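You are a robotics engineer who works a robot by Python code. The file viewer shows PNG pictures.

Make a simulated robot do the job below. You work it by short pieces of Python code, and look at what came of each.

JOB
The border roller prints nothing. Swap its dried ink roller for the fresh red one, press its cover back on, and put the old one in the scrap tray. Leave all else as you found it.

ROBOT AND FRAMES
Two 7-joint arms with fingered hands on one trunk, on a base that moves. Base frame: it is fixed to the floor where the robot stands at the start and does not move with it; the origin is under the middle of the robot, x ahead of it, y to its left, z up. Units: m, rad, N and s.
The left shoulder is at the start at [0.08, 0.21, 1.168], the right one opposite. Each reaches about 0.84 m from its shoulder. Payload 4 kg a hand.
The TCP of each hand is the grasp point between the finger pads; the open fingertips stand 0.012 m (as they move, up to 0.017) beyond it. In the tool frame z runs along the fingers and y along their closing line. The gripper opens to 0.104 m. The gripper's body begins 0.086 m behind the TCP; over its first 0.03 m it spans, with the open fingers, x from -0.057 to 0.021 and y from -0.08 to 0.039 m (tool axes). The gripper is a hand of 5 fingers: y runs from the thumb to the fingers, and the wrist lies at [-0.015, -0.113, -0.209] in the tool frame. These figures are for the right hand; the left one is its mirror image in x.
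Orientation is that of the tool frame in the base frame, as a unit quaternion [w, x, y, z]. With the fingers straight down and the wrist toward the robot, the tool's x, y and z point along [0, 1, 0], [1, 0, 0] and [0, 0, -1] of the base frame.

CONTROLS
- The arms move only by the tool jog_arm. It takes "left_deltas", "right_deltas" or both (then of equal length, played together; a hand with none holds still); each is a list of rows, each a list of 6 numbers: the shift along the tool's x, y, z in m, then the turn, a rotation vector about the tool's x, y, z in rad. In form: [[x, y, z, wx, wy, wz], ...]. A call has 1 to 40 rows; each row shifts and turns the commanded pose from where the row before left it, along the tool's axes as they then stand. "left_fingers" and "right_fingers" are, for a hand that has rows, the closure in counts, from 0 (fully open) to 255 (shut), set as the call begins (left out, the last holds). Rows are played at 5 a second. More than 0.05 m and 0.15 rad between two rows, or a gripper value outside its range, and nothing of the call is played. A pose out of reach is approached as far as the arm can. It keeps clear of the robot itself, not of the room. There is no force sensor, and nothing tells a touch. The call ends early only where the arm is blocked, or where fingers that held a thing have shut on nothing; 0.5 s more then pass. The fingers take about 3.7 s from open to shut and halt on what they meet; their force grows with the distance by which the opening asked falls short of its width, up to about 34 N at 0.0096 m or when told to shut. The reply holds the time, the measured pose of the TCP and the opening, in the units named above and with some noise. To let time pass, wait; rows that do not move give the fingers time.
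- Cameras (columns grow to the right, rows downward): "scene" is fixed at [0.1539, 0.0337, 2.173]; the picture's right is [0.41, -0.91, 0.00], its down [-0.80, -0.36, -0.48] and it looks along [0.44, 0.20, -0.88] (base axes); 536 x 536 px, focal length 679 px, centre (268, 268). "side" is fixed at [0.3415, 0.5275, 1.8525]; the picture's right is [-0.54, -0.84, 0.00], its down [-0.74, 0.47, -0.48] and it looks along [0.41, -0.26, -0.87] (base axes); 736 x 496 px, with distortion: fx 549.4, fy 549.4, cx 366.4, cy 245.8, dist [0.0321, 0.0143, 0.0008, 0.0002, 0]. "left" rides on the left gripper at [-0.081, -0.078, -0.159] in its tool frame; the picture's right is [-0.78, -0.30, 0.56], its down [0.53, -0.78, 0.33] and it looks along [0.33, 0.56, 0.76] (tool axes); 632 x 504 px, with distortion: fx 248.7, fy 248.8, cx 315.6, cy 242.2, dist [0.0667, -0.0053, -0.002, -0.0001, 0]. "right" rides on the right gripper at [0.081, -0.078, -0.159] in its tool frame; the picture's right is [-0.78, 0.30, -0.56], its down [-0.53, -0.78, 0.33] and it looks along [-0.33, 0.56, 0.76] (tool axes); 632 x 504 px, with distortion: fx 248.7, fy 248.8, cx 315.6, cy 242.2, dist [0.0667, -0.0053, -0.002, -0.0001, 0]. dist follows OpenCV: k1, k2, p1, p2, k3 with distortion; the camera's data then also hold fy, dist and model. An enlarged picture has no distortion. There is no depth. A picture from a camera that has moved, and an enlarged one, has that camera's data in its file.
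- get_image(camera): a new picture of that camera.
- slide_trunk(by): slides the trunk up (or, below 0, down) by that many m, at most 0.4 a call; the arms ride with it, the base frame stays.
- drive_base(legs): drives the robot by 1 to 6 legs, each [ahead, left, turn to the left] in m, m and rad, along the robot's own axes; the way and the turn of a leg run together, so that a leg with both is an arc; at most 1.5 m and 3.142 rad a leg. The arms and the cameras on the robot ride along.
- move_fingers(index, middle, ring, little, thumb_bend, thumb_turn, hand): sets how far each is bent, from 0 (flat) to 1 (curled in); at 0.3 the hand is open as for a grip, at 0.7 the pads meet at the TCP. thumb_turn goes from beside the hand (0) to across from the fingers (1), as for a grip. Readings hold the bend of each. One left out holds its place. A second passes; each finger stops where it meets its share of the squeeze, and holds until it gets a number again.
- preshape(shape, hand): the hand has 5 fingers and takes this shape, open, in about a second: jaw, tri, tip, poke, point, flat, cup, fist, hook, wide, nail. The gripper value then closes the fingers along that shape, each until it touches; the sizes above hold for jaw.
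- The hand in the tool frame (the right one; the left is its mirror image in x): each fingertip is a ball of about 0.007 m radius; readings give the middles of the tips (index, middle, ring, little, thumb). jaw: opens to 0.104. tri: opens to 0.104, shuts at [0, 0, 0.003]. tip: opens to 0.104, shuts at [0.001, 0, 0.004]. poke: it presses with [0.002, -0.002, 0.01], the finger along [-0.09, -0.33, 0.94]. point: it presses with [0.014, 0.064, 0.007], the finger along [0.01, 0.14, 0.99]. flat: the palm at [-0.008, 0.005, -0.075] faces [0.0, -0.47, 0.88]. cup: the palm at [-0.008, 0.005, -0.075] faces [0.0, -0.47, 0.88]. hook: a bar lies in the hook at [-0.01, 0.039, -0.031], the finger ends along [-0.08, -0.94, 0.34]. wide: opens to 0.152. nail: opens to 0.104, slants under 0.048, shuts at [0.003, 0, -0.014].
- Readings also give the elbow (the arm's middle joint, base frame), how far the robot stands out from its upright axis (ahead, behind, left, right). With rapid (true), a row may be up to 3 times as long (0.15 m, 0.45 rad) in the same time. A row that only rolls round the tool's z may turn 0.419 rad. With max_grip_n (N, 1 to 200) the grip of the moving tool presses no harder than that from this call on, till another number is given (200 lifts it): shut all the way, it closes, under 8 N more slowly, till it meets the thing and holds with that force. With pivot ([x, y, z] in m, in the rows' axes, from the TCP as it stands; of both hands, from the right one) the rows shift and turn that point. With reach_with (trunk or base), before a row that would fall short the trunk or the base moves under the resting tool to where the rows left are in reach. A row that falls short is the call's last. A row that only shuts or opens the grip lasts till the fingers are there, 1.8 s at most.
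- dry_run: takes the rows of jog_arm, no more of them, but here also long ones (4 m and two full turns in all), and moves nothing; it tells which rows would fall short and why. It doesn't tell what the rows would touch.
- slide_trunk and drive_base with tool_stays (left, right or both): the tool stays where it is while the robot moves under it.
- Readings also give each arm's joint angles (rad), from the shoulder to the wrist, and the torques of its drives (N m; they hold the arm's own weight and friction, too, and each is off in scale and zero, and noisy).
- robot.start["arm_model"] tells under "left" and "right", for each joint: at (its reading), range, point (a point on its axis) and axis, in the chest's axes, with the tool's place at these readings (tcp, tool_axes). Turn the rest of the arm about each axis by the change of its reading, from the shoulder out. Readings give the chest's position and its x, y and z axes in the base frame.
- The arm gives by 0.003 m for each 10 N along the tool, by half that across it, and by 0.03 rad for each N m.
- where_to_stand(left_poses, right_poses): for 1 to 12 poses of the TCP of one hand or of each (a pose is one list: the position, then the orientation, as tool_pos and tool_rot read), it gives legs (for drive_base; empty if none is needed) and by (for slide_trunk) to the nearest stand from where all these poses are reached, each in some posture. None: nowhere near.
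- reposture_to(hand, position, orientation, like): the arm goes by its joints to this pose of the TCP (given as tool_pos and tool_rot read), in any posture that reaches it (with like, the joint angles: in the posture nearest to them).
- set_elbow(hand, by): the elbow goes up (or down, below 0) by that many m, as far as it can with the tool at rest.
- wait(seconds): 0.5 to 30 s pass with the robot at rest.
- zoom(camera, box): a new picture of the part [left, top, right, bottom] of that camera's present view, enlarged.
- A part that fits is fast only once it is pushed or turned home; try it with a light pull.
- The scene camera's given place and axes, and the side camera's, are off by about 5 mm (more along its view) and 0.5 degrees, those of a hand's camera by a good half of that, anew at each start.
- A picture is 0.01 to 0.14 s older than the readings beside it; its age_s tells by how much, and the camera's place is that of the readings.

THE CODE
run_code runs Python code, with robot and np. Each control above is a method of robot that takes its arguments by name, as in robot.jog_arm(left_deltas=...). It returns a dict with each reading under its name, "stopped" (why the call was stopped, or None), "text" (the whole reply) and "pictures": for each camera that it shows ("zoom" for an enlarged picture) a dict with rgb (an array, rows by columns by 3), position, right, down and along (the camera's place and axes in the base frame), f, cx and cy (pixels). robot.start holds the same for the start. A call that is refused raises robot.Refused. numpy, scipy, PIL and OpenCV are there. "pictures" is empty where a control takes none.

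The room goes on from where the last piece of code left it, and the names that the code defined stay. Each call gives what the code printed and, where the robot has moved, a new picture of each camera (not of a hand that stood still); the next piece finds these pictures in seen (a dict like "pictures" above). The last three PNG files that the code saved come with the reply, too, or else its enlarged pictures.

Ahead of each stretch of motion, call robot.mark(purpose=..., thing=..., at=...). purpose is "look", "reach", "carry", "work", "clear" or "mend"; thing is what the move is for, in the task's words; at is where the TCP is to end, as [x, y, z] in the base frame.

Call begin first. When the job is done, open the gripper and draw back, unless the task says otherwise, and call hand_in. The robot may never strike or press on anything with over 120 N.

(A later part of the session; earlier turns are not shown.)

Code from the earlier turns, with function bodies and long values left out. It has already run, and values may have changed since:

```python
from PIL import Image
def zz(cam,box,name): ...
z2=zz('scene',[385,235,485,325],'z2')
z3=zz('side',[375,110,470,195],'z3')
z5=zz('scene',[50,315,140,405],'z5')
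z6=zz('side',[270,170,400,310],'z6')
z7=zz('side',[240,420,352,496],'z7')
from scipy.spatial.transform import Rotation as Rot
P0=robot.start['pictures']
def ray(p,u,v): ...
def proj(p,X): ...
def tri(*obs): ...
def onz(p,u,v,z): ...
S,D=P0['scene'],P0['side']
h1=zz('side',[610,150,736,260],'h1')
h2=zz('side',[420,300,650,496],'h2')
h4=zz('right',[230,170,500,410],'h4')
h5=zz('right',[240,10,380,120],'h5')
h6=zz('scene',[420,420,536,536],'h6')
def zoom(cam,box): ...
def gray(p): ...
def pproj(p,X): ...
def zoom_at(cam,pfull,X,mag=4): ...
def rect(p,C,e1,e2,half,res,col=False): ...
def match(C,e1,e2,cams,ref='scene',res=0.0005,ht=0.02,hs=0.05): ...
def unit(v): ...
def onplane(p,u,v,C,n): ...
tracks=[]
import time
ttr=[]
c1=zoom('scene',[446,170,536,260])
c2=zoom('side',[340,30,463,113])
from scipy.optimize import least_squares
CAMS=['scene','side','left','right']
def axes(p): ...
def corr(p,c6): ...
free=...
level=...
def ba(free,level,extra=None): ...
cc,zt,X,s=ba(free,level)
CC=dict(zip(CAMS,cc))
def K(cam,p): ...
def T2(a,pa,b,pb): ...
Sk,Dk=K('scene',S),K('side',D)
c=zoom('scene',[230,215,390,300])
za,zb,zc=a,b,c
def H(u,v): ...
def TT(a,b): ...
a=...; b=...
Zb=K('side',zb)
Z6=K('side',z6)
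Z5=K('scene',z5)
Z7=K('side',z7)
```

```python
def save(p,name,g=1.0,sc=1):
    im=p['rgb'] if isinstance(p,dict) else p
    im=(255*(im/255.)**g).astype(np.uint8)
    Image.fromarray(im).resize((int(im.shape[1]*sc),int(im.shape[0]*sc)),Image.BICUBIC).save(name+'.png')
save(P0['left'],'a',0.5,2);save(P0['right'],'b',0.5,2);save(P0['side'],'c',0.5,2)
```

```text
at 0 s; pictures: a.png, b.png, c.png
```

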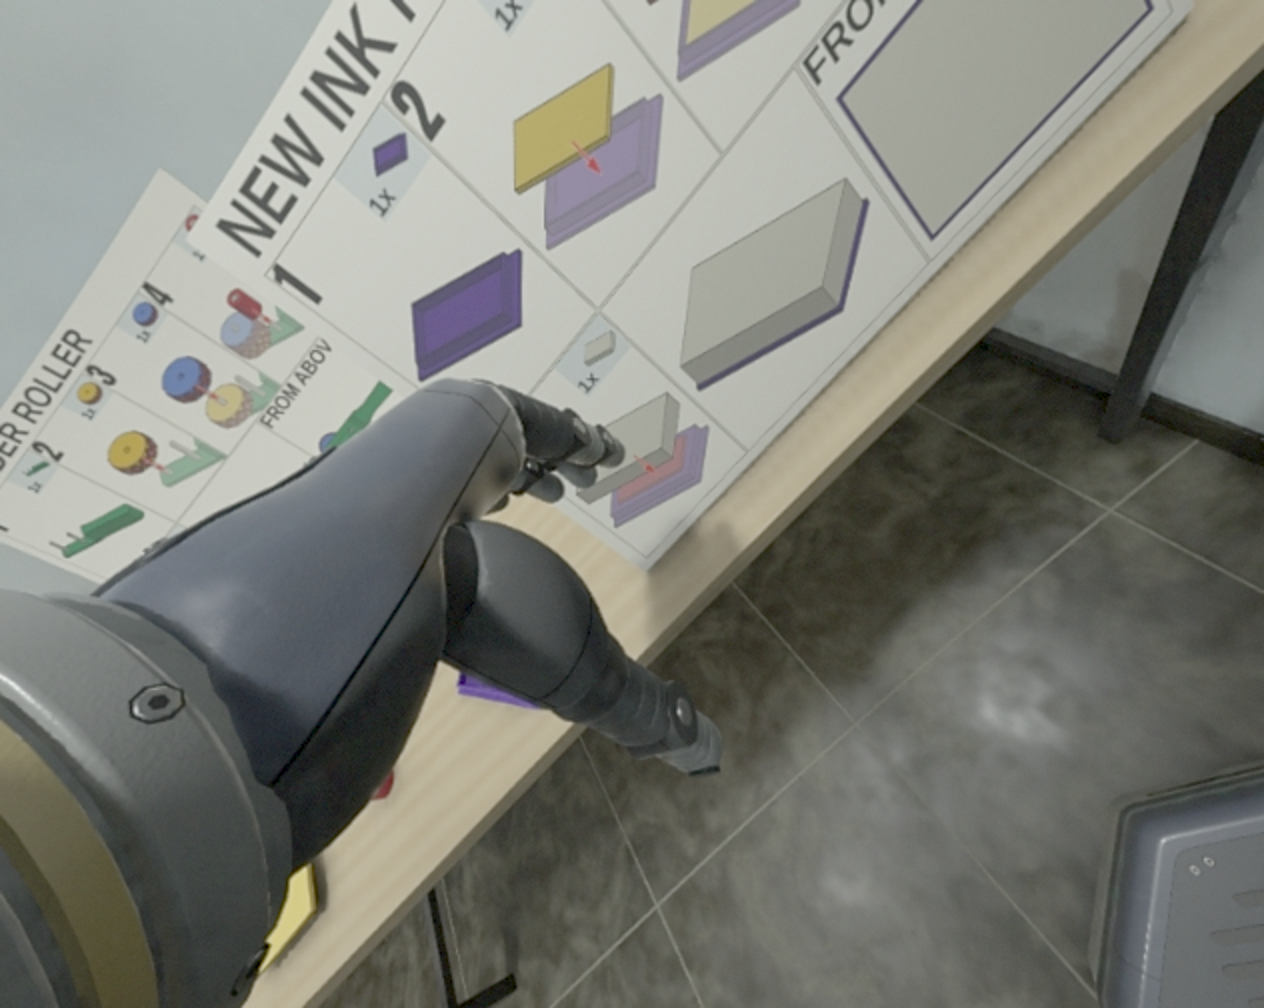

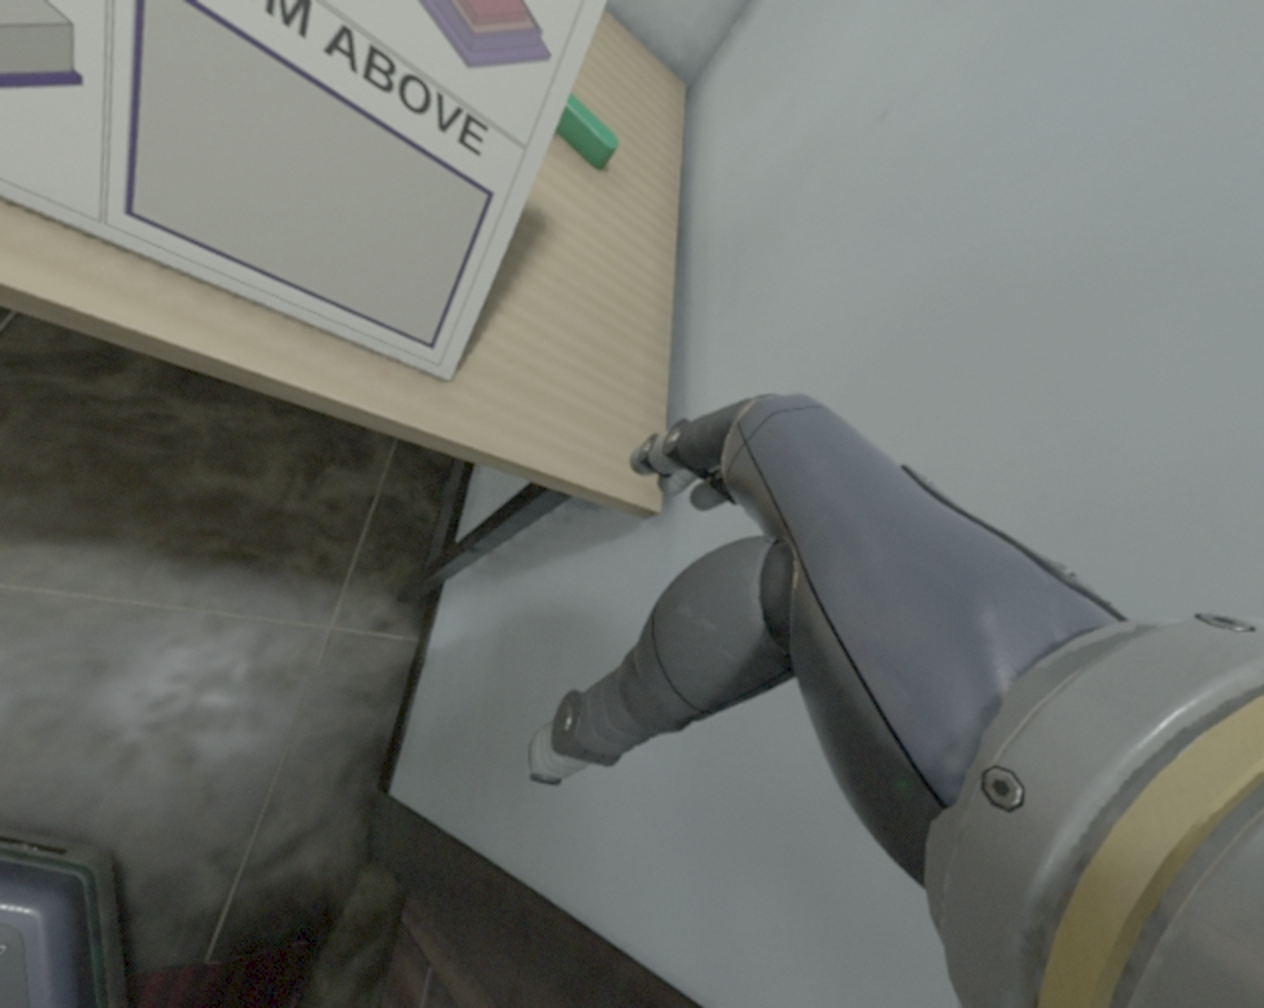

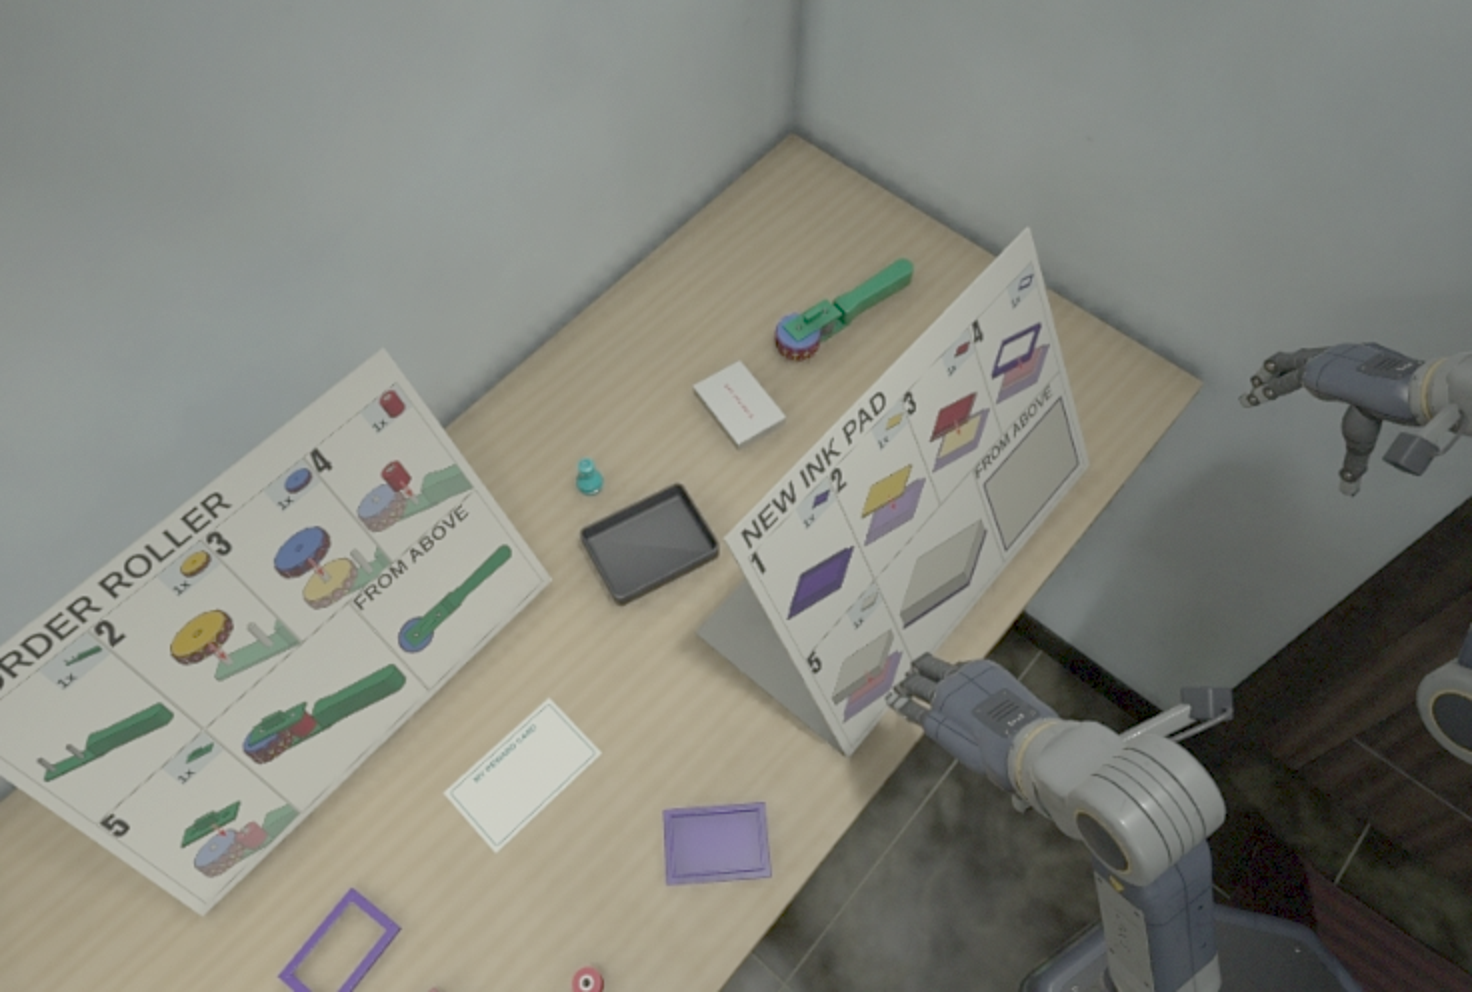

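```python
TH=np.radians(15.9);NN=np.array([np.cos(TH),np.sin(TH),0]);TTv=np.array([-np.sin(TH),np.cos(TH),0]);UP=np.array([0,0,1.])
def ab(p): p=np.asarray(p);return np.stack([p@NN,p@TTv,p@UP],-1)
def xy(a,b,z): return a*NN+b*TTv+z*UP
print('leg foot',ab(onz(K('left',P0['left']),552,218,0)),'wall base',ab(onz(K('left',P0['left']),600,219,0)),ab(onz(Dk,550,347,0)))
print('base',onz(Dk,512,488,0.25),onz(Dk,655,462,0.25))
AM=robot.start['arm_model']
def rv(ax,a):
    x,y,z=ax;c,s_=np.cos(a),np.sin(a);C=1-c
    return np.array([[c+x*x*C,x*y*C-z*s_,x*z*C+y*s_],[y*x*C+z*s_,c+y*y*C,y*z*C-x*s_],[z*x*C-y*s_,z*y*C+x*s_,c+z*z*C]])
MD={h:dict(at=np.array(m['at']),rng=np.array(m['range']),pt=np.array(m['point']),ax=np.array([unit(a) for a in m['axis']]),tcp=np.array(m['tcp']),R=np.array(m['tool_axes']).T) for h,m in AM.items()}
def fk(h,q):
    m=MD[h];R=np.eye(3);t=np.zeros(3);pts=[];axs=[]
    for i in range(7):
        pts.append(R@m['pt'][i]+t);axs.append(R@m['ax'][i])
        Ri=rv(m['ax'][i],q[i]-m['at'][i]);t=t+R@(m['pt'][i]-Ri@m['pt'][i]);R=R@Ri
    return R@m['tcp']+t,R@m['R'],np.array(pts),np.array(axs)
for h in('left','right'):
    p,R,pts,axs=fk(h,np.zeros(7));print(h,p,'\n',R,'\n',pts,'\n',axs, R.T@(pts[5]-p),R.T@axs[6])
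print(ab(np.array([[0.6644,0.3251,1.0877],[0.777,-0.0759,1.0893],[0.5209,0.2811,0.8252],[0.7034,0.3349,.824],[0.8341,0.4297,0.8219],[0.9733,0.4708,1.0845],[0.9379,0.0329,.87],[0.9473,-0.115,.85],[.807,.325,.83],[0.4835,0.5792,.85]])))
```

```text
leg foot [ 0.6075 -0.422  -0.    ] wall base [ 0.5202 -0.479   0.    ] [ 0.4004 -0.4748  0.    ]
base [0.2587 0.1204 0.25  ] [ 0.1028 -0.2444  0.25  ]
left [ 0.0438  0.195  -0.8352] 
 [[-0.0001  0.8001 -0.5998]
 [ 1.      0.0001 -0.    ]
 [ 0.     -0.5998 -0.8001]] 
 [[ 0.0769  0.2099  0.0703]
 [ 0.0771  0.2099  0.0003]
 [ 0.0774  0.2099 -0.0897]
 [ 0.0579  0.21   -0.2998]
 [ 0.0781  0.21   -0.3957]
 [ 0.0786  0.2099 -0.5997]
 [ 0.0787  0.2099 -0.6697]] 
 [[-0.0025 -0.0001  1.    ]
 [ 0.0001 -1.     -0.0001]
 [-0.0024 -0.      1.    ]
 [ 0.0001 -1.     -0.0001]
 [-0.0025 -0.0001  1.    ]
 [ 0.     -1.     -0.    ]
 [-0.0025 -0.      1.    ]] [ 0.0149 -0.1134 -0.2092] [ 0.     -0.6018 -0.7987]
right [ 0.0439 -0.195  -0.8352] 
 [[ 0.0001  0.8001 -0.5998]
 [ 1.      0.      0.0002]
 [ 0.0002 -0.5998 -0.8001]] 
 [[ 0.0769 -0.2101  0.0703]
 [ 0.0771 -0.2101  0.0003]
 [ 0.0773 -0.2101 -0.0897]
 [ 0.0579 -0.2101 -0.2998]
 [ 0.0781 -0.21   -0.3958]
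 [ 0.0786 -0.2101 -0.5997]
 [ 0.0788 -0.21   -0.6698]] 
 [[ 0.0025  0.0001 -1.    ]
 [ 0.     -1.     -0.    ]
 [ 0.0025  0.0001 -1.    ]
 [ 0.0001 -1.     -0.0001]
 [ 0.0025  0.0002 -1.    ]
 [ 0.     -1.     -0.0002]
 [ 0.0025  0.0001 -1.    ]] [-0.0151 -0.1135 -0.2092] [-0.      0.6019  0.7986]
[[ 0.728   0.1306  1.0877]
 [ 0.7265 -0.2859  1.0893]
 [ 0.578   0.1276  0.8252]
 [ 0.7682  0.1294  0.824 ]
 [ 0.9199  0.1848  0.8219]
 [ 1.065   0.1861  1.0845]
 [ 0.911  -0.2253  0.87  ]
 [ 0.8796 -0.3701  0.85  ]
 [ 0.8652  0.0915  0.83  ]
 [ 0.6237  0.4246  0.85  ]]
at 0 s; pictures: none, as the robot has not moved
```

```python
from scipy.optimize import minimize
def Rz(a): return rv([0,0,1.],a)
R0=np.array([[0,1,0],[1,0,0],[0,0,-1.]]).T
def ori(yaw,pitch=0,roll=0):
    # degrees. yaw: heading of tool y; pitch>0: wrist comes over the TCP; roll>0: wrist leans to the left
    return Rz(np.radians(yaw))@rv([1.,0,0],-np.radians(roll))@rv([0,1.,0],np.radians(pitch))@R0
HS=np.array([[-.015,-.113,-.209,.048],[-.015,-.071,-.153,.037],[-.017,-.04,-.11,.038],[-.017,-.005,-.085,.04],[-.017,.025,-.06,.038],[0,-.04,-.06,.022],[.083,-.083,-.166,.024],[.045,-.085,-.168,.015]])
def handsph(h,p,R):
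    s=HS.copy()
    if h=='left': s[:,0]*=-1
    s[:,:3]=s[:,:3]@R.T+p;return s
def world(h,q,ch,Rc):
    p,R,pts,axs=fk(h,q);return Rc@p+ch,Rc@R,pts@Rc.T+ch,axs@Rc.T
def spheres(h,p,R,pts):
    S_,E,W=pts[1],pts[3],pts[5];F=pts[4]
    arm=[[*(S_+(E-S_)*t),.055] for t in(0,.33,.66,1)]+[[*(F+(W-F)*t),.042] for t in(0,.2,.4,.6,.8)]
    return np.vstack([arm,handsph(h,p,R)])
def drect(P,o,e1,l1,e2,l2):
    d=P-o;u=np.clip(d@e1,0,l1);v=np.clip(d@e2,0,l2)
    return np.linalg.norm(d-u[:,None]*e1-v[:,None]*e2,axis=1)
def clear(s):
    P=ab(s[:,:3]);r=s[:,3];e=np.array([.150,0,.264]);L=np.linalg.norm(e)
    c1=drect(P,np.array([.579,-.288,.825]),np.array([0,1.,0]),.42,e/L,L)-r
    c2=drect(P,np.array([.917,.185,.825]),np.array([0,1.,0]),.42,e/L,L)-r
    return dict(card=c1,card2=c2,wall=P[:,1]+.475-r,back=1.145-P[:,0]-r)
def pair(s1,s2): return (np.linalg.norm(s1[:,None,:3]-s2[None,:,:3],axis=2)-s1[:,None,3]-s2[None,:,3])
COV=np.array([0.9379,0.0329,0.870]);U=np.array([0.066,-0.998,0]);YAW=3.8
def rerr(Ra,Rb): return Rot.from_matrix(Ra@Rb.T).as_rotvec()
def solve(amax,lp,lr,rp,seed,ryaw=0):
    rng=np.random.default_rng(seed)
    # x: a,b,head,z, lpitch,lroll, rpitch,rroll,ryaw,s, ql,qr, margin
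    def parts(x):
        ch=xy(x[0],x[1],x[3]);Rc=Rz(x[2])
        return world('left',x[10:17],ch,Rc),world('right',x[17:24],ch,Rc)
    def eq(x):
        l,r=parts(x);d=np.degrees
        return np.r_[l[0]-COV,.2*rerr(l[1],ori(YAW,d(x[4]),d(x[5]))),r[0]-(COV+U*x[9]-[0,0,.025]),.2*rerr(r[1],ori(YAW+d(x[8]),d(x[6]),d(x[7])))]
    def ineq(x):
        l,r=parts(x);sl,sr=spheres('left',*l[:3]),spheres('right',*r[:3])
        cl,cr=clear(sl),clear(sr)
        return np.r_[cl['card'],cr['card'],cr['wall'],pair(sl[3:],sr[3:]).ravel()]-x[24]
    rd=np.radians
    b=[(0.1,amax),(-.11,.3),(-1,1),(1.1,1.45),(-rd(lp),rd(lp)),(-rd(lr),rd(lr)),(-rd(rp),rd(rp)),(-.6,.6),(-rd(ryaw),rd(ryaw)),(.06,.125)]+[(a+.1,c-.1) for a,c in MD['left']['rng']]*2+[(-1,1)]
    b[13]=b[20]=(.5,2.4)
    x0=np.r_[amax,-.1,0,1.42,0,.3,0,0,0,.1,np.array([-.5,1.2,0,.8,0,-1,0])+rng.normal(0,1,7)*[.3,.3,1.5,.2,1,1,1],np.array([0,.7,0,.8,0,-1,0])+rng.normal(0,1,7)*[.3,.3,1,.2,1,.5,.5],0]
    x0=np.clip(x0,[k[0] for k in b],[k[1] for k in b])
    s=minimize(lambda x:-x[24],x0,bounds=b,constraints=[dict(type='eq',fun=eq),dict(type='ineq',fun=ineq)],method='SLSQP',options=dict(maxiter=60))
    return s.x,np.abs(eq(s.x)).max()
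t0=time.time()
for args in [(.38,0,35,10),(.38,12,35,20)]:
    for seed in range(3):
        x,e=solve(*args,seed);print(args,round(e,4),'m',round(x[24],3),x[:10],'\n   ',x[10:17],x[17:24])
print(time.time()-t0)
```

```text
(0.38, 0, 35, 10) 0.0 m -0.026 [ 0.3221  0.1085  0.0713  1.2299 -0.      0.6109  0.0811  0.2209 -0.      0.0699] 
    [-0.7598  1.0421  0.8571  0.5042 -0.3484 -0.598   0.364 ] [ 0.475   0.8374 -0.8511  1.0337  0.2548 -1.1493  0.2311]
(0.38, 0, 35, 10) 0.0002 m 0.001 [ 0.38   -0.0164 -0.0209  1.45   -0.      0.1885 -0.1745 -0.3877 -0.      0.125 ] 
    [-0.374   0.614  -0.4301  0.5    -0.2734 -0.5354  1.1499] [ 0.0605  0.4488  0.2365  0.5     1.1412 -0.4957 -1.148 ]
(0.38, 0, 35, 10) 0.0 m 0.048 [ 0.38   -0.1089 -0.1914  1.424  -0.      0.4913 -0.1745 -0.2681 -0.      0.125 ] 
    [ 0.5646  1.0626 -2.4656  1.1109  2.7105  0.4321 -0.1666] [-0.1487  0.4193 -0.3983  0.6875  0.4021 -0.2401  0.0982]
(0.38, 12, 35, 20) 0.0006 m 0.048 [ 0.3738 -0.0939 -0.0661  1.4498  0.1733  0.568   0.0609 -0.1915 -0.      0.1224] 
    [-0.3971  1.0053  2.4479  0.6894 -0.574  -0.6554 -1.227 ] [-0.0123  0.5366 -0.4819  0.5566  0.4243 -0.4568  0.1099]
(0.38, 12, 35, 20) 0.0 m -0.022 [ 0.3328 -0.11    0.0055  1.4021 -0.0856  0.6109  0.1569 -0.2759 -0.      0.125 ] 
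    [-0.7345  0.6349  1.4641  0.8301  0.3999 -0.6583 -0.7873] [-0.145   0.6256  0.0964  0.5701  0.2922 -0.717  -0.1131]
(0.38, 12, 35, 20) 0.0 m -0.022 [ 0.2963 -0.11   -0.0056  1.389  -0.0735  0.5933  0.0399 -0.1873 -0.      0.1238] 
    [-0.5727  0.7223  1.411   0.7281  0.2625 -0.6587 -0.7625] [-0.04    0.711  -0.4966  0.5     0.3951 -0.5431  0.2428]
5.6208391189575195
at 0 s; pictures: none, as the robot has not moved
```

```python
def quat(R): q=Rot.from_matrix(R).as_quat();return [float(q[3]),*map(float,q[:3])]
PIN2=np.array([0.9393,0.0137,0.853])
from scipy.optimize import differential_evolution
def marg(x,det=False):
    lr,iy,ir,rp,rr,ry,s=x
    a=handsph('left',COV,ori(YAW,0,lr));b=handsph('left',PIN2,ori(YAW+iy,0,ir));c=handsph('right',COV+U*s-[0,0,.022],ori(YAW+ry,rp,rr))
    m=[clear(a)['card'].min(),clear(b)['card'].min(),clear(c)['card'].min(),clear(c)['wall'].min(),pair(a,c).min(),pair(b,c).min()]
    return np.array(m) if det else -min(m)
for nm,b in [('grip0',[(0,30),(-25,0),(0,10),(-5,5),(-35,0),(0,.1),(.07,.09)]),('grip15',[(0,30),(-25,0),(0,10),(-15,15),(-35,0),(0,.1),(.07,.09)]),('grip0 tip',[(0,30),(-25,0),(0,22),(-3,3),(-35,0),(0,.1),(.07,.09)]),('press',[(0,25),(-25,0),(0,5),(-35,0),(-25,0),(-30,30),(.065,.08)])]:
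    s=differential_evolution(marg,b,seed=0,maxiter=40,polish=False);print(nm,s.x,marg(s.x,True))
for dx in (0,.1,.2,.25):
    r=robot.where_to_stand(left_poses=[[*map(float,COV+[dx,0.05,0]),*quat(ori(YAW,0,10))]])
    print(dx,r['text'])
```

```text
grip0 [ 22.773  -24.9623   9.9445  -4.8313 -34.8587   0.0768   0.0825] [0.0489 0.0742 0.0665 0.025  0.0504 0.0249]
grip15 [ 26.2309 -24.868    0.0329  14.9817 -21.3428   0.0388   0.087 ] [0.0532 0.0526 0.0947 0.0322 0.04   0.0318]
grip0 tip [ 26.9538 -24.4911  21.859   -2.9585 -31.9455   0.0299   0.0712] [0.0541 0.0904 0.0654 0.0405 0.0439 0.0406]
press [ 20.4744  -8.9946   4.867  -31.3117 -21.8031  15.3313   0.0758] [0.0462 0.0413 0.0406 0.0577 0.0805 0.0409]
0 legs: [[0.3, 0.0, 0.0]]
by: 0.0
0.1 legs: [[0.375, 0.0, 0.0]]
by: 0.0
0.2 legs: [[0.525, 0.075, 0.0]]
by: 0.0
0.25 legs: [[0.525, 0.075, 0.0], [0.0, 0.0, -0.262]]
by: 0.0
at 0 s; pictures: scene, side
```

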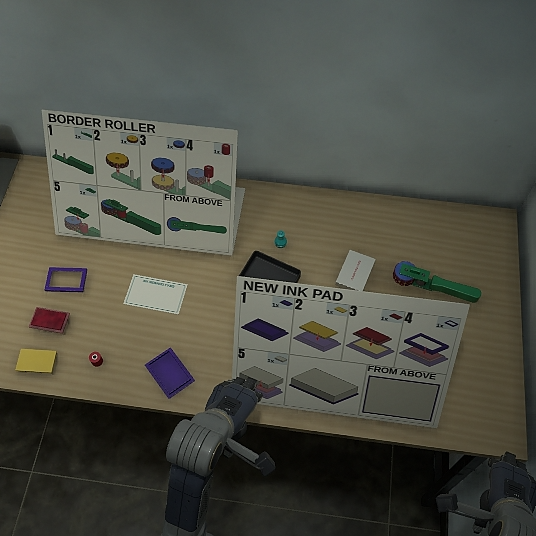

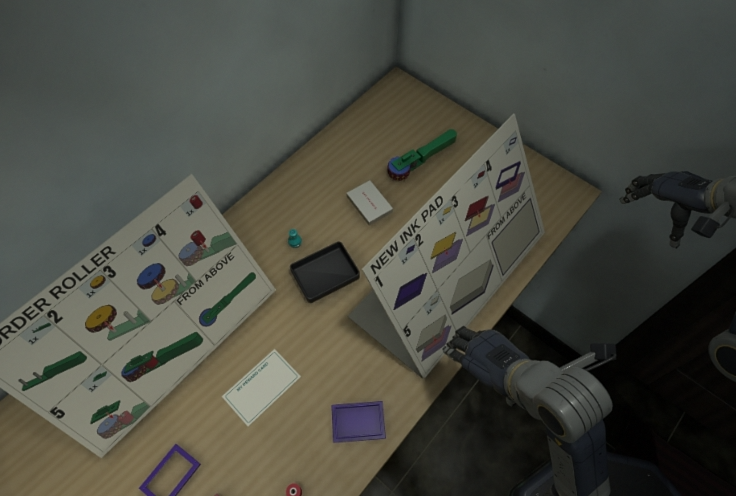

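```python
def swiv(h,pts):
    S_,E,W=pts[1],pts[3],pts[5];d=unit(W-S_);dn=unit(-UP+d*d[2]);out=np.cross(d,dn)*(1 if h=='left' else -1)
    e=E-S_;return np.arctan2(e@out,e@dn)   # 0 down, 90 outward, 180 up
def ik(h,p,R,ch,Rc,sw,q0=None):
    sg=1 if h=='left' else -1
    lo,hi=MD[h]['rng'].T
    def res(q):
        a,B,pts,_=world(h,q,ch,Rc);return np.r_[a-p,.2*rerr(B,R),.02*((swiv(h,pts)-sw+np.pi)%(2*np.pi)-np.pi)]
    best=None
    for q in ([q0] if q0 is not None else [[0,.6,-sw*.8,1,k,-.8,-k] for k in(0,1.5,-1.5)]):
        s=least_squares(res,np.clip(q,lo+1e-3,hi-1e-3),bounds=(lo,hi),max_nfev=60)
        if best is None or s.cost<best.cost-1e-9: best=s
    return best.x,np.abs(best.fun[:6]).max()
FRESH=np.array([0.4835,0.5792,0.849]);TRAY=np.array([.807,.325,.853])
HG=COV+U*.083-[0,0,.024]
poses={'cov':('left',COV,ori(YAW,0,20)),'ink':('left',PIN2,ori(YAW-25,0,6)),'tray':('left',TRAY,ori(-50,0,6)),'fresh':('left',FRESH,ori(70,0,0)),'hand':('right',HG,ori(YAW,0,-30))}
for bx,cz in [(.36,1.34),(.39,1.36),(.39,1.42)]:
    ch=np.array([bx,0,cz]);print('stand',bx,cz)
    for n,(h,p,R) in poses.items():
        o=[]
        for sw in ((0,45,70,90,120,150) if h=='left' else (-30,0,20,45)):
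            q,e=ik(h,p,R,ch,np.eye(3),np.radians(sw));w=world(h,q,ch,np.eye(3));c=clear(spheres(h,*w[:3]))
            o.append('%d:%.3f%s'%(sw,min(v.min() for v in c.values()),'!' if e>1e-3 else ''))
            if sw in(90,20): qq=q
        print('  ',n,o,qq.round(2))
```

```text
stand 0.36 1.34
   cov ['0:-0.039', '45:-0.036', '70:-0.009', '90:0.017', '120:0.035', '150:0.039'] [ 0.41  1.06 -1.94  1.14  0.47 -0.55  1.65]
   ink ['0:-0.027', '45:-0.029', '70:0.002', '90:0.028', '120:0.047', '150:0.050'] [ 0.28  1.06 -1.87  0.98  0.81 -0.48  0.86]
   tray ['0:-0.012', '45:0.044', '70:0.044', '90:0.044', '120:0.044', '150:0.045'] [ 1.27  1.06 -1.94  1.13  1.97 -0.8  -1.25]
   fresh ['0:0.146', '45:0.157', '70:0.157', '90:0.157', '120:0.157', '150:0.158!'] [-0.56 -1.04  0.92  1.6   0.26 -0.59  1.08]
   hand ['-30:0.029', '0:0.029', '20:0.025', '45:-0.035'] [ 0.27  0.47 -0.63  0.96  0.77 -0.65  0.08]
stand 0.39 1.36
   cov ['0:-0.038', '45:-0.035', '70:0.002', '90:0.027', '120:0.042', '150:0.043'] [ 0.45  1.02 -2.    1.2   0.31 -0.57  1.79]
   ink ['0:-0.027', '45:-0.022', '70:0.013', '90:0.039', '120:0.055', '150:0.058'] [ 0.32  1.02 -1.93  1.05  0.63 -0.48  1.04]
   tray ['0:-0.017', '45:0.041', '70:0.044', '90:0.044', '120:0.044', '150:0.045'] [ 1.36  1.02 -1.99  1.17  1.94 -0.77 -1.3 ]
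   fresh ['0:0.128', '45:0.157', '70:0.157', '90:0.157', '120:0.157', '150:0.121!'] [-0.47 -1.01  0.91  1.53  0.29 -0.5   0.96]
   hand ['-30:0.029', '0:0.029', '20:0.020', '45:-0.043'] [ 0.37  0.38 -0.74  1.02  0.76 -0.61  0.07]
stand 0.39 1.42
   cov ['0:-0.029', '45:-0.014', '70:0.011', '90:0.027', '120:0.039', '150:0.041'] [ 0.36  0.9  -2.    0.97  0.18 -0.43  1.89]
   ink ['0:-0.024', '45:-0.000', '70:0.023', '90:0.039', '120:0.051', '150:0.054'] [ 0.21  0.9  -1.91  0.8   0.62 -0.33  1.02]
   tray ['0:-0.006', '45:0.037', '70:0.044', '90:0.044', '120:0.044', '150:0.045'] [ 1.27  0.9  -1.99  0.93  2.04 -0.75 -1.5 ]
   fresh ['0:0.152', '45:0.157', '70:0.157', '90:0.157', '120:0.146!', '150:0.147!'] [-0.53 -0.88  0.89  1.31  0.14 -0.37  1.06]
   hand ['-30:0.029', '0:0.029', '20:0.029', '45:-0.019'] [ 0.21  0.42 -0.6   0.72  1.02 -0.44 -0.24]
at 0 s; pictures: none, as the robot has not moved
```

```python
poses['fresh']=('left',FRESH,ori(80,0,0))
for a_,b_,hd,cz in [(.36,-.09,-12,1.38),(.36,-.09,-22,1.36),(.36,-.05,-20,1.36),(.39,-.08,-20,1.39)]:
    ch=xy(a_,b_,cz);Rc=Rz(np.radians(hd));print('stand',a_,b_,hd,ch)
    for n,(h,p,R) in poses.items():
        o=[]
        for sw in ((0,45,70,90,120) if h=='left' else (-30,0,20)):
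            q,e=ik(h,p,R,ch,Rc,np.radians(sw),[.8,1,-np.radians(sw),1,.5,-.6,.5] if h=='left' else None);w=world(h,q,ch,Rc);c=clear(spheres(h,*w[:3]))
            o.append('%d:%.3f%s'%(sw,min(v.min() for v in c.values()),'!' if e>1e-3 else ''))
            if sw==(90 if h=='left' and n!='fresh' else 0): qq=q
        print('  ',n,o,qq.round(2))
r=robot.dry_run(left_deltas=[[0,0,-.1,0,0,0]]);print(r['text'],r.keys())
save(np.zeros((8,8,3),np.uint8),'blank')
```

```text
stand 0.36 -0.09 -12 [0.3709 0.0121 1.38  ]
   cov ['0:-0.035', '45:-0.027', '70:0.010', '90:0.032', '120:0.044'] [ 0.71  0.98 -2.07  1.23  0.19 -0.56  1.89]
   ink ['0:-0.030', '45:-0.015', '70:0.021', '90:0.045', '120:0.060'] [ 0.58  0.98 -1.99  1.09  0.5  -0.47  1.16]
   tray ['0:-0.021', '45:0.034', '70:0.044', '90:0.044', '120:0.044'] [ 1.64  0.98 -2.03  1.15  1.94 -0.78 -1.38]
   fresh ['0:0.120', '45:0.159', '70:0.159', '90:0.131!', '120:0.131!'] [ 1.84 -0.03  0.09  1.46  0.26 -0.83 -0.45]
   hand ['-30:0.029', '0:0.029', '20:0.029'] [-0.29  0.6   0.    0.55  0.79 -0.58 -0.35]
stand 0.36 -0.09 -22 [0.3709 0.0121 1.36  ]
   cov ['0:-0.036', '45:-0.037', '70:0.008', '90:0.035', '120:0.046'] [ 1.04  1.01 -2.14  1.43  0.13 -0.63  1.91]
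   ink ['0:-0.027', '45:-0.029', '70:0.019', '90:0.051', '120:0.065'] [ 0.92  1.01 -2.07  1.31  0.4  -0.54  1.23]
   tray ['0:-0.036', '45:-0.009!', '70:-0.007!', '90:0.046', '120:0.044'] [ 1.87  1.14 -2.2   1.24  2.17 -0.72 -1.48]
   fresh ['0:0.079', '45:0.080', '70:0.080', '90:0.073!', '120:0.073!'] [ 1.87  0.07  0.36  1.43  0.3  -0.93 -0.56]
   hand ['-30:0.029', '0:0.029', '20:0.029'] [-0.46  0.78  0.    0.33  0.83 -0.56 -0.41]
stand 0.36 -0.05 -20 [0.3599 0.0505 1.36  ]
   cov ['0:-0.042', '45:-0.028', '70:0.015', '90:0.038', '120:0.046'] [ 0.82  1.02 -2.08  1.33  0.19 -0.66  1.95]
   ink ['0:-0.032', '45:-0.024', '70:0.025', '90:0.053', '120:0.065'] [ 0.7   1.02 -2.    1.19  0.46 -0.56  1.26]
   tray ['0:-0.024', '45:0.015!', '70:0.021!', '90:0.044', '120:0.044'] [ 1.85  1.01 -2.08  1.31  1.86 -0.74 -1.25]
   fresh ['0:0.100', '45:0.159', '70:0.159', '90:0.100!', '120:0.100!'] [ 1.87 -0.09  0.25  1.57  0.3  -0.9  -0.48]
   hand ['-30:0.029', '0:0.029', '20:0.029'] [-0.35  0.79  0.    0.31  0.88 -0.61 -0.51]
stand 0.39 -0.08 -20 [0.397  0.0299 1.39  ]
   cov ['0:-0.036', '45:-0.018', '70:0.024', '90:0.043', '120:0.046'] [ 0.92  0.95 -2.19  1.37  0.01 -0.65  2.07]
   ink ['0:-0.027', '45:-0.009', '70:0.038', '90:0.060', '120:0.066'] [ 0.8   0.95 -2.11  1.25  0.25 -0.54  1.41]
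   tray ['0:-0.030', '45:-0.016!', '70:-0.015!', '90:0.046', '120:0.044'] [ 1.87  1.07 -2.26  1.25  2.13 -0.64 -1.51]
   fresh ['0:0.075', '45:0.076', '70:0.076', '90:0.067!', '120:0.067!'] [ 1.87  0.02  0.39  1.38  0.39 -0.86 -0.69]
   hand ['-30:0.029', '0:0.029', '20:0.029'] [-0.39  0.64  0.    0.45  0.87 -0.57 -0.47]
every row is in reach
left fingertips at the last pose, as now bent (base frame): [[0.511, 0.214, 1.062], [0.512, 0.231, 1.061], [0.513, 0.248, 1.065], [0.51, 0.263, 1.084], [0.394, 0.22, 1.063]] dict_keys(['stopped', 'text', 'every row is in reach', 'left fingertips at the last pose, as now bent (base frame)', 'pictures'])
at 0 s; pictures: scene, side, blank.png
```

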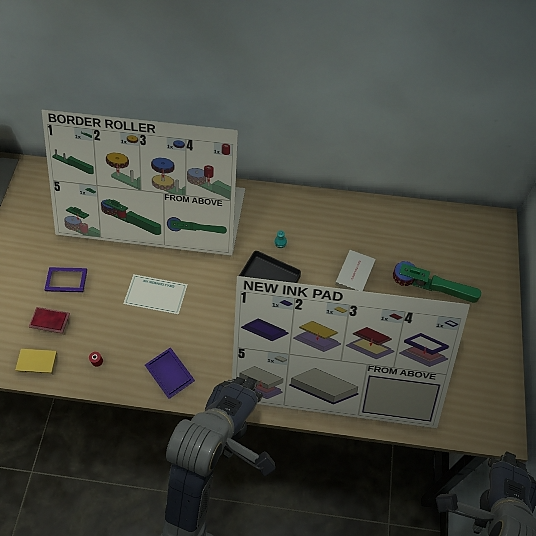

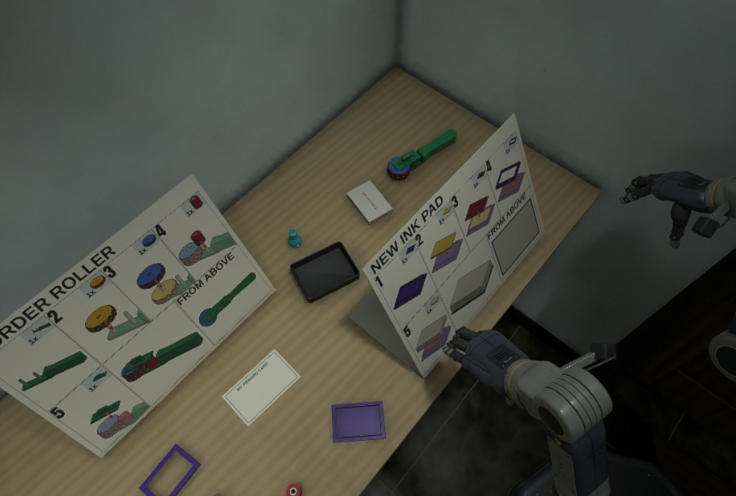

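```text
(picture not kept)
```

```python
LOG=[]
def show(r,hands=('left','right')):
    global last
    last=r;LOG.append(r)
    print('t',r['t'],'stopped',r['stopped'],'chest',r['chest position'],'base',r['robot x, y, heading'])
    for h in hands:
        ch,Rc=chest();w=world(h,np.array(r[h+'_joint angles']),ch,Rc);c=clear(spheres(h,*w[:3]))
        print(h,r[h+'_tool_pos'],'w',r[h+'_gripper_width'],'q',r[h+'_joint angles'],'sw %.0f'%np.degrees(swiv(h,w[2])),{k:round(float(v.min()),3) for k,v in c.items()},'\n   tq',r[h+'_joint torques'],'bend',r[h+'_bend'])
def chest(): return np.array(last['chest position']),np.array(last['chest axes']).T
def pose(h,r=None):
    r=r or last;q=r[h+'_tool_rot'];return np.array(r[h+'_tool_pos']),Rot.from_quat([*q[1:],q[0]]).as_matrix()
def mark(purpose,thing,at): robot.mark(purpose=purpose,thing=thing,at=[round(float(v),4) for v in at])
mark('reach','border roller',COV)
show(robot.slide_trunk(by=0.21))
show(robot.preshape(shape='tip',hand='left'),['left'])
show(robot.preshape(shape='tri',hand='right'),['right'])
print(last['text'])
```

```text
t 3.1 stopped None chest [0.0029, -0.0009, 1.3781] base [-0.0, 0.0028, -0.002]
left [0.4552, 0.2208, 1.1735] w 0.1039 q [0.117, 0.536, -0.023, 2.117, 0.075, -2.009, -0.038] sw 1 {'card': 0.215, 'card2': 0.514, 'wall': 0.481, 'back': 0.584} 
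   tq [0.3, 9.7, 0.4, 3.3, 0.06, 0.78, 0.01] bend [0.3, 0.3, 0.3, 0.3, 0.3, 0.97]
right [0.5146, -0.2184, 1.168] w 0.1039 q [-0.059, 0.634, 0.162, 1.895, -0.035, -1.878, -0.126] sw -5 {'card': 0.286, 'card2': 0.786, 'wall': 0.063, 'back': 0.657} 
   tq [-0.11, 9.94, -0.21, 3.59, 0.0, 0.84, -0.04] bend [0.3, 0.3, 0.3, 0.3, 0.3, 0.97]
t 4.0 stopped None chest [0.0026, -0.0008, 1.3781] base [-0.0, 0.0028, -0.002]
left [0.4541, 0.2185, 1.1738] w 0.0978 q [0.117, 0.538, -0.023, 2.119, 0.075, -2.011, -0.038] sw 1 {'card': 0.216, 'card2': 0.515, 'wall': 0.481, 'back': 0.585} 
   tq [0.32, 9.59, 0.4, 3.38, 0.04, 0.84, -0.02] bend [0.31, 0.92, 0.93, 0.92, 0.3, 0.97]
t 4.9 stopped None chest [0.0025, -0.0008, 1.3781] base [-0.0, 0.0028, -0.002]
right [0.512, -0.2174, 1.1689] w 0.102 q [-0.059, 0.634, 0.162, 1.897, -0.037, -1.88, -0.126] sw -5 {'card': 0.287, 'card2': 0.787, 'wall': 0.063, 'back': 0.658} 
   tq [-0.08, 9.08, -0.33, 3.66, 0.05, 0.88, -0.01] bend [0.31, 0.3, 0.92, 0.92, 0.3, 0.97]
t: 4.9
left_tool_pos: [0.4541, 0.2185, 1.1739]
left_tool_rot: [-0.001, 0.707, 0.707, -0.001]
left_gripper_width: 0.0978
left_shape: tip
left_bend: [0.31, 0.93, 0.95, 0.96, 0.3, 0.97]
left_fingertips: [[0.0004, 0.0587, 0.002], [0.0088, -0.0036, -0.0475], [0.0247, -0.007, -0.0555], [0.0357, -0.0093, -0.0624], [0.001, -0.06, 0.0022]]
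left_joint angles: [0.117, 0.538, -0.023, 2.117, 0.075, -2.011, -0.038]
left_joint torques: [0.25, 9.24, 0.39, 3.16, 0.02, 0.84, 0.0]
left_elbow: [0.2168, 0.2246, 1.1111]
right_tool_pos: [0.512, -0.2174, 1.1689]
right_tool_rot: [-0.001, 0.707, 0.707, 0.0]
right_gripper_width: 0.102
right_shape: tri
right_bend: [0.31, 0.3, 0.92, 0.92, 0.3, 0.97]
right_fingertips: [[0.0094, 0.0587, 0.0024], [-0.009, 0.0592, 0.0031], [-0.0248, -0.0072, -0.0497], [-0.0372, -0.0089, -0.0553], [-0.001, -0.0582, 0.0023]]
right_joint angles: [-0.059, 0.634, 0.162, 1.897, -0.037, -1.88, -0.126]
right_joint torques: [-0.08, 9.08, -0.33, 3.66, 0.05, 0.88, -0.01]
right_elbow: [0.2443, -0.1951, 1.1269]
trunk travel left (down, up): [-0.753, 0.087]
robot x, y, heading: [-0.0, 0.0028, -0.002]
stands out: [0.589, 0.27, 0.283, 0.28]
chest position: [0.0025, -0.0008, 1.3781]
chest axes: [[1.0, 0.0, -0.0024], [0.0, 1.0, -0.0001], [0.0024, 0.0001, 1.0]]
at 5 s; pictures: scene, right, left, side
```

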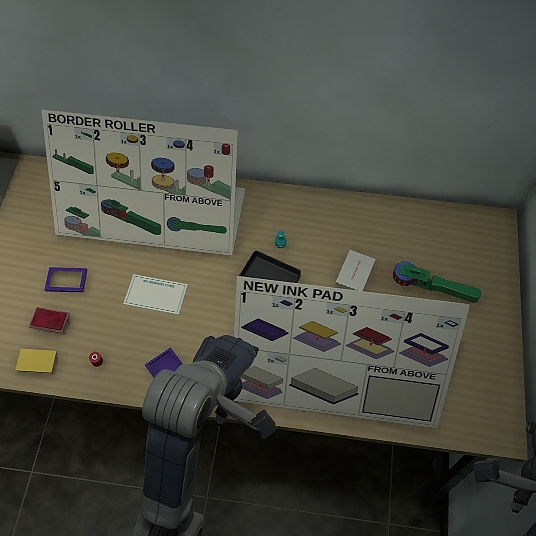

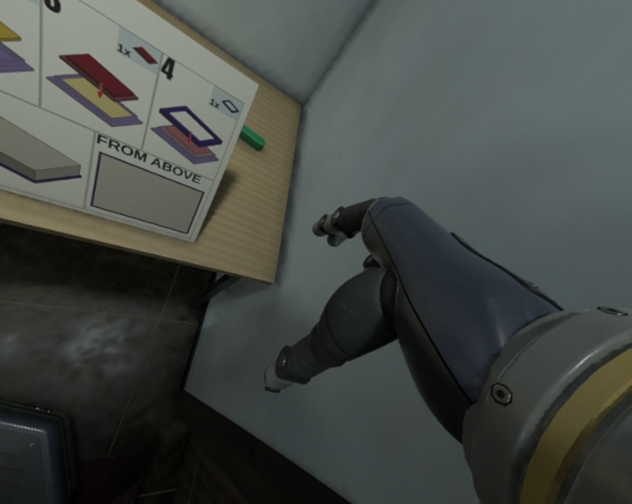

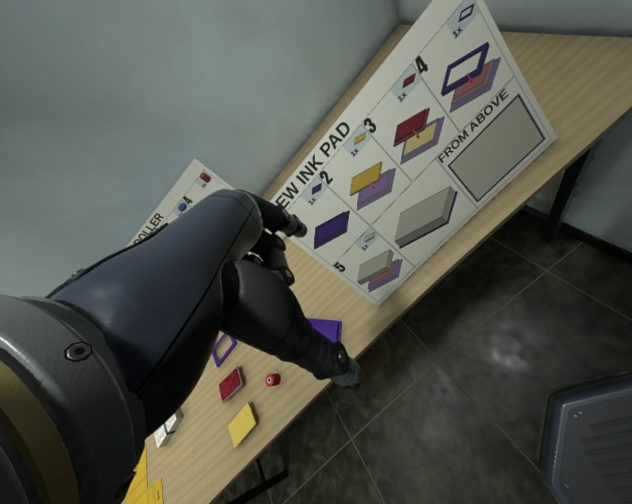

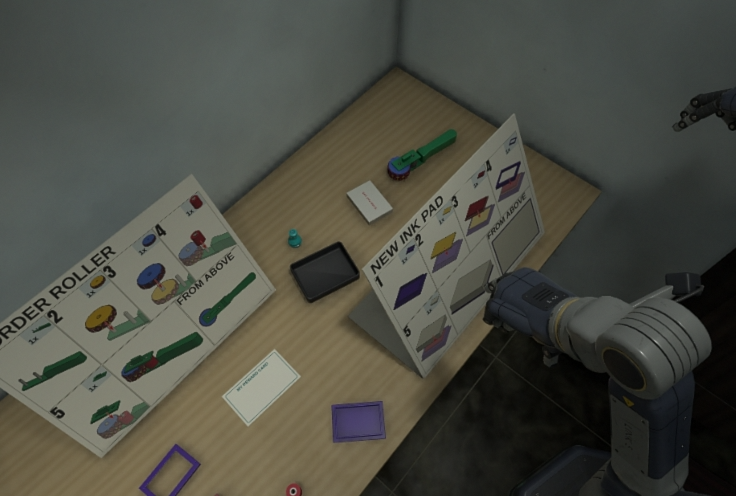

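```python
from scipy.spatial.transform import Slerp
def interp(wps,step=0.02,rstep=0.08):
    out=[]
    for (p0,Ra),(p1,Rb) in zip(wps[:-1],wps[1:]):
        w=rerr(Rb,Ra);n=int(np.ceil(max(np.linalg.norm(p1-p0)/step,np.linalg.norm(w)/rstep,1e-6)))
        for i in range(1,n+1): out.append((p0+(p1-p0)*i/n,Rot.from_rotvec(w*i/n).as_matrix()@Ra))
    return out
def sim(h,q,path,ch,Rc,other=None,every=3,verbose=True):
    q=np.array(q,float);lo,hi=MD[h]['rng'].T;mn={}
    for k,(p,R) in enumerate(path):
        for it in range(12):
            a,B,pts,axs=world(h,q,ch,Rc);e=np.r_[p-a,rerr(R,B)]
            J=np.vstack([np.cross(axs,a-pts).T,axs.T])
            q=np.clip(q+0.6*J.T@np.linalg.solve(J@J.T+1e-4*np.eye(6),e),lo,hi)
        sp=spheres(h,a,B,pts);c={k_:float(v.min()) for k_,v in clear(sp).items()}
        if other is not None: c['arm']=float(pair(sp[3:],other[3:]).min())
        for k_,v in c.items(): mn[k_]=round(min(mn.get(k_,9),v),3)
        if verbose and (k%every==0 or k==len(path)-1): print('  ',ab(p).round(3),'sw %4.0f'%np.degrees(swiv(h,pts)),q.round(2),{k_:round(v,3) for k_,v in c.items() if v<.08},'ERR' if np.abs(e).max()>2e-3 else '')
    print('  min',mn);return q
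chP=np.array([.375,.04,1.378]);RcP=Rz(np.radians(-7))
HG=COV+U*.078;HG[2]=.849;RH=ori(YAW,0,-28);RCOV=ori(YAW,0,20)
preR=(HG+[0,0.01,.30],RH);preL=(COV+[0,.03,.28],RCOV)
qr,e=ik('right',*preR,chP,RcP,np.radians(-10),last['right_joint angles']);print(qr,e)
qr=sim('right',qr,interp([preR,(HG,RH)]),chP,RcP);spR=spheres('right',*world('right',qr,chP,RcP)[:3])
for sw in (100,):
    ql,e=ik('left',*preL,chP,RcP,np.radians(sw),[.8,1.5,-1.7,1.7,-1,-.8,2]);print(ql,e)
    q=sim('left',ql,interp([preL,(COV,RCOV)]),chP,RcP,spR)
    RI=ori(YAW-25,0,6)
    q=sim('left',q,interp([(COV,RCOV),(PIN2+[0,0,.04],RI),(PIN2,RI),(PIN2+[0,0,.06],RI),(TRAY+[0.01,0,.06],ori(-50,0,6)),(TRAY,ori(-50,0,6))]),chP,RcP,spR)
    q=sim('left',q,interp([(TRAY,ori(-50,0,6)),(TRAY+[0,0,.12],ori(-45,0,6)),(xy(.78,.33,1.0),ori(0,0,6)),(FRESH+[0,0,.08],ori(45,0,6)),(FRESH,ori(45,0,6)),(FRESH+[0,0,.08],ori(45,0,6)),(xy(.78,.33,1.0),ori(0,0,6)),(xy(.87,.08,1.0),ori(-30,0,6)),(PIN2+[0,0,.08],RI),(PIN2,RI)]),chP,RcP,spR,4)
```

```text
[-0.3609  0.7173  0.2658  1.4842  0.2684 -1.5288  0.1588] 2.0230928043929453e-11
   [ 0.897 -0.293  1.13 ] sw  -10 [-0.36  0.68  0.27  1.47  0.28 -1.48  0.14] {'wall': 0.049} 
   [ 0.897 -0.294  1.074] sw   -9 [-0.37  0.58  0.29  1.41  0.31 -1.34  0.08] {'wall': 0.047} 
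   [ 0.896 -0.296  1.018] sw   -9 [-0.37  0.51  0.3   1.31  0.35 -1.18  0.01] {'card': 0.077, 'wall': 0.046} 
   [ 0.896 -0.298  0.962] sw   -9 [-0.36  0.47  0.31  1.18  0.4  -1.03 -0.08] {'card': 0.052, 'wall': 0.044} 
   [ 0.895 -0.3    0.905] sw  -10 [-0.35  0.46  0.32  1.    0.47 -0.87 -0.2 ] {'card': 0.041, 'wall': 0.042} 
   [ 0.895 -0.302  0.849] sw  -11 [-0.32  0.49  0.33  0.77  0.57 -0.72 -0.38] {'card': 0.035, 'wall': 0.04} 
  min {'card': 0.035, 'card2': 0.488, 'wall': 0.04, 'back': 0.194}
[ 0.6941  1.6338 -1.7639  1.7341  0.9732 -0.9231  1.6104] 3.9476755198109004e-13
   [ 0.919 -0.198  1.131] sw  100 [ 0.68  1.59 -1.8   1.72  0.91 -0.91  1.64] {} 
   [ 0.917 -0.204  1.075] sw   98 [ 0.65  1.46 -1.88  1.66  0.74 -0.86  1.71] {} 
   [ 0.915 -0.21   1.019] sw   95 [ 0.61  1.33 -1.95  1.57  0.59 -0.8   1.77] {} 
   [ 0.914 -0.216  0.963] sw   93 [ 0.57  1.19 -1.99  1.44  0.45 -0.74  1.81] {'card': 0.065, 'arm': 0.076} 
   [ 0.912 -0.221  0.907] sw   91 [ 0.52  1.06 -2.01  1.27  0.32 -0.65  1.86] {'card': 0.043, 'arm': 0.039} 
   [ 0.911 -0.225  0.87 ] sw   89 [ 0.47  0.98 -2.    1.14  0.24 -0.59  1.89] {'card': 0.033, 'arm': 0.017} 
  min {'card': 0.033, 'card2': 0.265, 'wall': 0.222, 'back': 0.156, 'arm': 0.017}
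   [ 0.91  -0.228  0.873] sw   92 [ 0.45  1.01 -2.03  1.14  0.29 -0.57  1.84] {'card': 0.039, 'arm': 0.014} 
   [ 0.909 -0.236  0.883] sw  102 [ 0.37  1.13 -2.12  1.14  0.45 -0.51  1.68] {'card': 0.054, 'arm': 0.008} 
   [ 0.907 -0.244  0.893] sw  113 [ 0.28  1.25 -2.23  1.12  0.63 -0.44  1.51] {'card': 0.052, 'arm': 0.007} 
   [ 0.907 -0.244  0.853] sw  112 [ 0.24  1.14 -2.22  0.98  0.57 -0.38  1.52] {'card': 0.056, 'arm': -0.003} 
   [ 0.907 -0.244  0.898] sw  114 [ 0.28  1.26 -2.23  1.14  0.64 -0.45  1.51] {'card': 0.051, 'arm': 0.01} 
   [ 0.903 -0.205  0.913] sw  116 [ 0.42  1.32 -2.27  1.29  0.59 -0.41  1.48] {'card': 0.045, 'arm': 0.055} 
   [ 0.898 -0.146  0.913] sw  119 [ 0.6   1.36 -2.34  1.39  0.5  -0.29  1.42] {'card': 0.04} 
   [ 0.892 -0.087  0.913] sw  124 [ 0.76  1.41 -2.42  1.45  0.42 -0.14  1.36] {'card': 0.036} 
   [ 0.886 -0.029  0.913] sw  131 [ 0.9   1.45 -2.5   1.47  0.36  0.03  1.29] {'card': 0.033} 
   [0.88  0.03  0.913] sw  137 [ 1.01  1.49 -2.57  1.44  0.28  0.22  1.22] {'card': 0.031} ERR
   [0.875 0.089 0.913] sw  138 [ 1.13  1.5  -2.57  1.37  0.11  0.41  1.23] {'card': 0.034} ERR
   [0.868 0.091 0.868] sw  135 [ 1.16  1.35 -2.57  1.26  0.01  0.41  1.22] {'card': 0.04, 'card2': 0.078} ERR
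   [0.865 0.091 0.853] sw  134 [ 1.16  1.3  -2.57  1.21 -0.    0.42  1.21] {'card': 0.045, 'card2': 0.073} ERR
  min {'card': 0.031, 'card2': 0.073, 'wall': 0.196, 'back': 0.163, 'arm': -0.004}
   [0.865 0.091 0.873] sw  135 [ 1.17  1.37 -2.57  1.29  0.    0.4   1.24] {'card': 0.034} ERR
   [0.865 0.091 0.953] sw  138 [ 1.21  1.62 -2.55  1.54  0.05  0.34  1.35] {'card': 0.031} 
   [0.846 0.147 0.979] sw  139 [ 1.43  1.71 -2.55  1.67  0.08  0.29  1.35] {'card': 0.051} 
   [0.819 0.22  0.988] sw  140 [ 1.68  1.74 -2.55  1.71  0.11  0.29  1.33] {} 
   [0.793 0.293 0.996] sw  142 [ 1.87  1.77 -2.55  1.68  0.16  0.32  1.32] {} ERR
   [0.749 0.349 0.986] sw  142 [ 1.87  1.77 -2.57  1.71  0.51  0.27  1.05] {} ERR
   [0.686 0.387 0.957] sw  141 [ 1.87  1.81 -2.57  1.87  1.42  0.38  0.23] {} ERR
   [0.624 0.425 0.929] sw  141 [ 1.87  1.87 -2.57  2.15  0.99  0.83  0.2 ] {'card': 0.068} ERR
   [0.624 0.425 0.849] sw  134 [ 1.87  1.58 -2.57  1.83  0.66  1.48  0.13] {} ERR
   [0.624 0.425 0.929] sw  141 [ 1.87  1.83 -2.57  2.07  0.63  1.22  0.11] {} ERR
   [0.686 0.387 0.957] sw  142 [ 1.87  1.82 -2.57  1.88  1.41  0.4   0.24] {} ERR
   [0.749 0.349 0.986] sw  144 [ 1.87  1.83 -2.57  1.72  0.8   0.33  0.83] {} ERR
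   [0.793 0.294 1.   ] sw  143 [ 1.86  1.81 -2.57  1.71  0.37  0.3   1.19] {} ERR
   [0.819 0.223 1.   ] sw  141 [ 1.7   1.79 -2.55  1.79  0.34  0.19  1.22] {} 
   [0.844 0.151 1.   ] sw  139 [ 1.49  1.77 -2.53  1.81  0.35  0.12  1.25] {'card': 0.063} 
   [0.87 0.08 1.  ] sw  138 [ 1.24  1.76 -2.51  1.76  0.38  0.09  1.31] {'card': 0.068} 
   [0.879 0.004 0.984] sw  130 [ 1.07  1.64 -2.43  1.76  0.44 -0.14  1.36] {'card': 0.058} 
   [ 0.887 -0.073  0.968] sw  122 [ 0.86  1.53 -2.35  1.68  0.49 -0.32  1.42] {'card': 0.051} 
   [ 0.896 -0.149  0.953] sw  116 [ 0.63  1.44 -2.28  1.53  0.56 -0.44  1.47] {'card': 0.048} 
   [ 0.905 -0.225  0.937] sw  114 [ 0.38  1.37 -2.22  1.31  0.67 -0.49  1.48] {'card': 0.05, 'arm': 0.052} 
   [ 0.907 -0.244  0.873] sw  112 [ 0.26  1.19 -2.21  1.05  0.6  -0.42  1.5 ] {'card': 0.06, 'arm': -0.002} 
   [ 0.907 -0.244  0.853] sw  111 [ 0.24  1.14 -2.21  0.98  0.57 -0.38  1.51] {'card': 0.056, 'arm': -0.003} 
  min {'card': 0.017, 'card2': 0.08, 'wall': 0.196, 'back': 0.166, 'arm': -0.003}
at 5 s; pictures: none, as the robot has not moved
```

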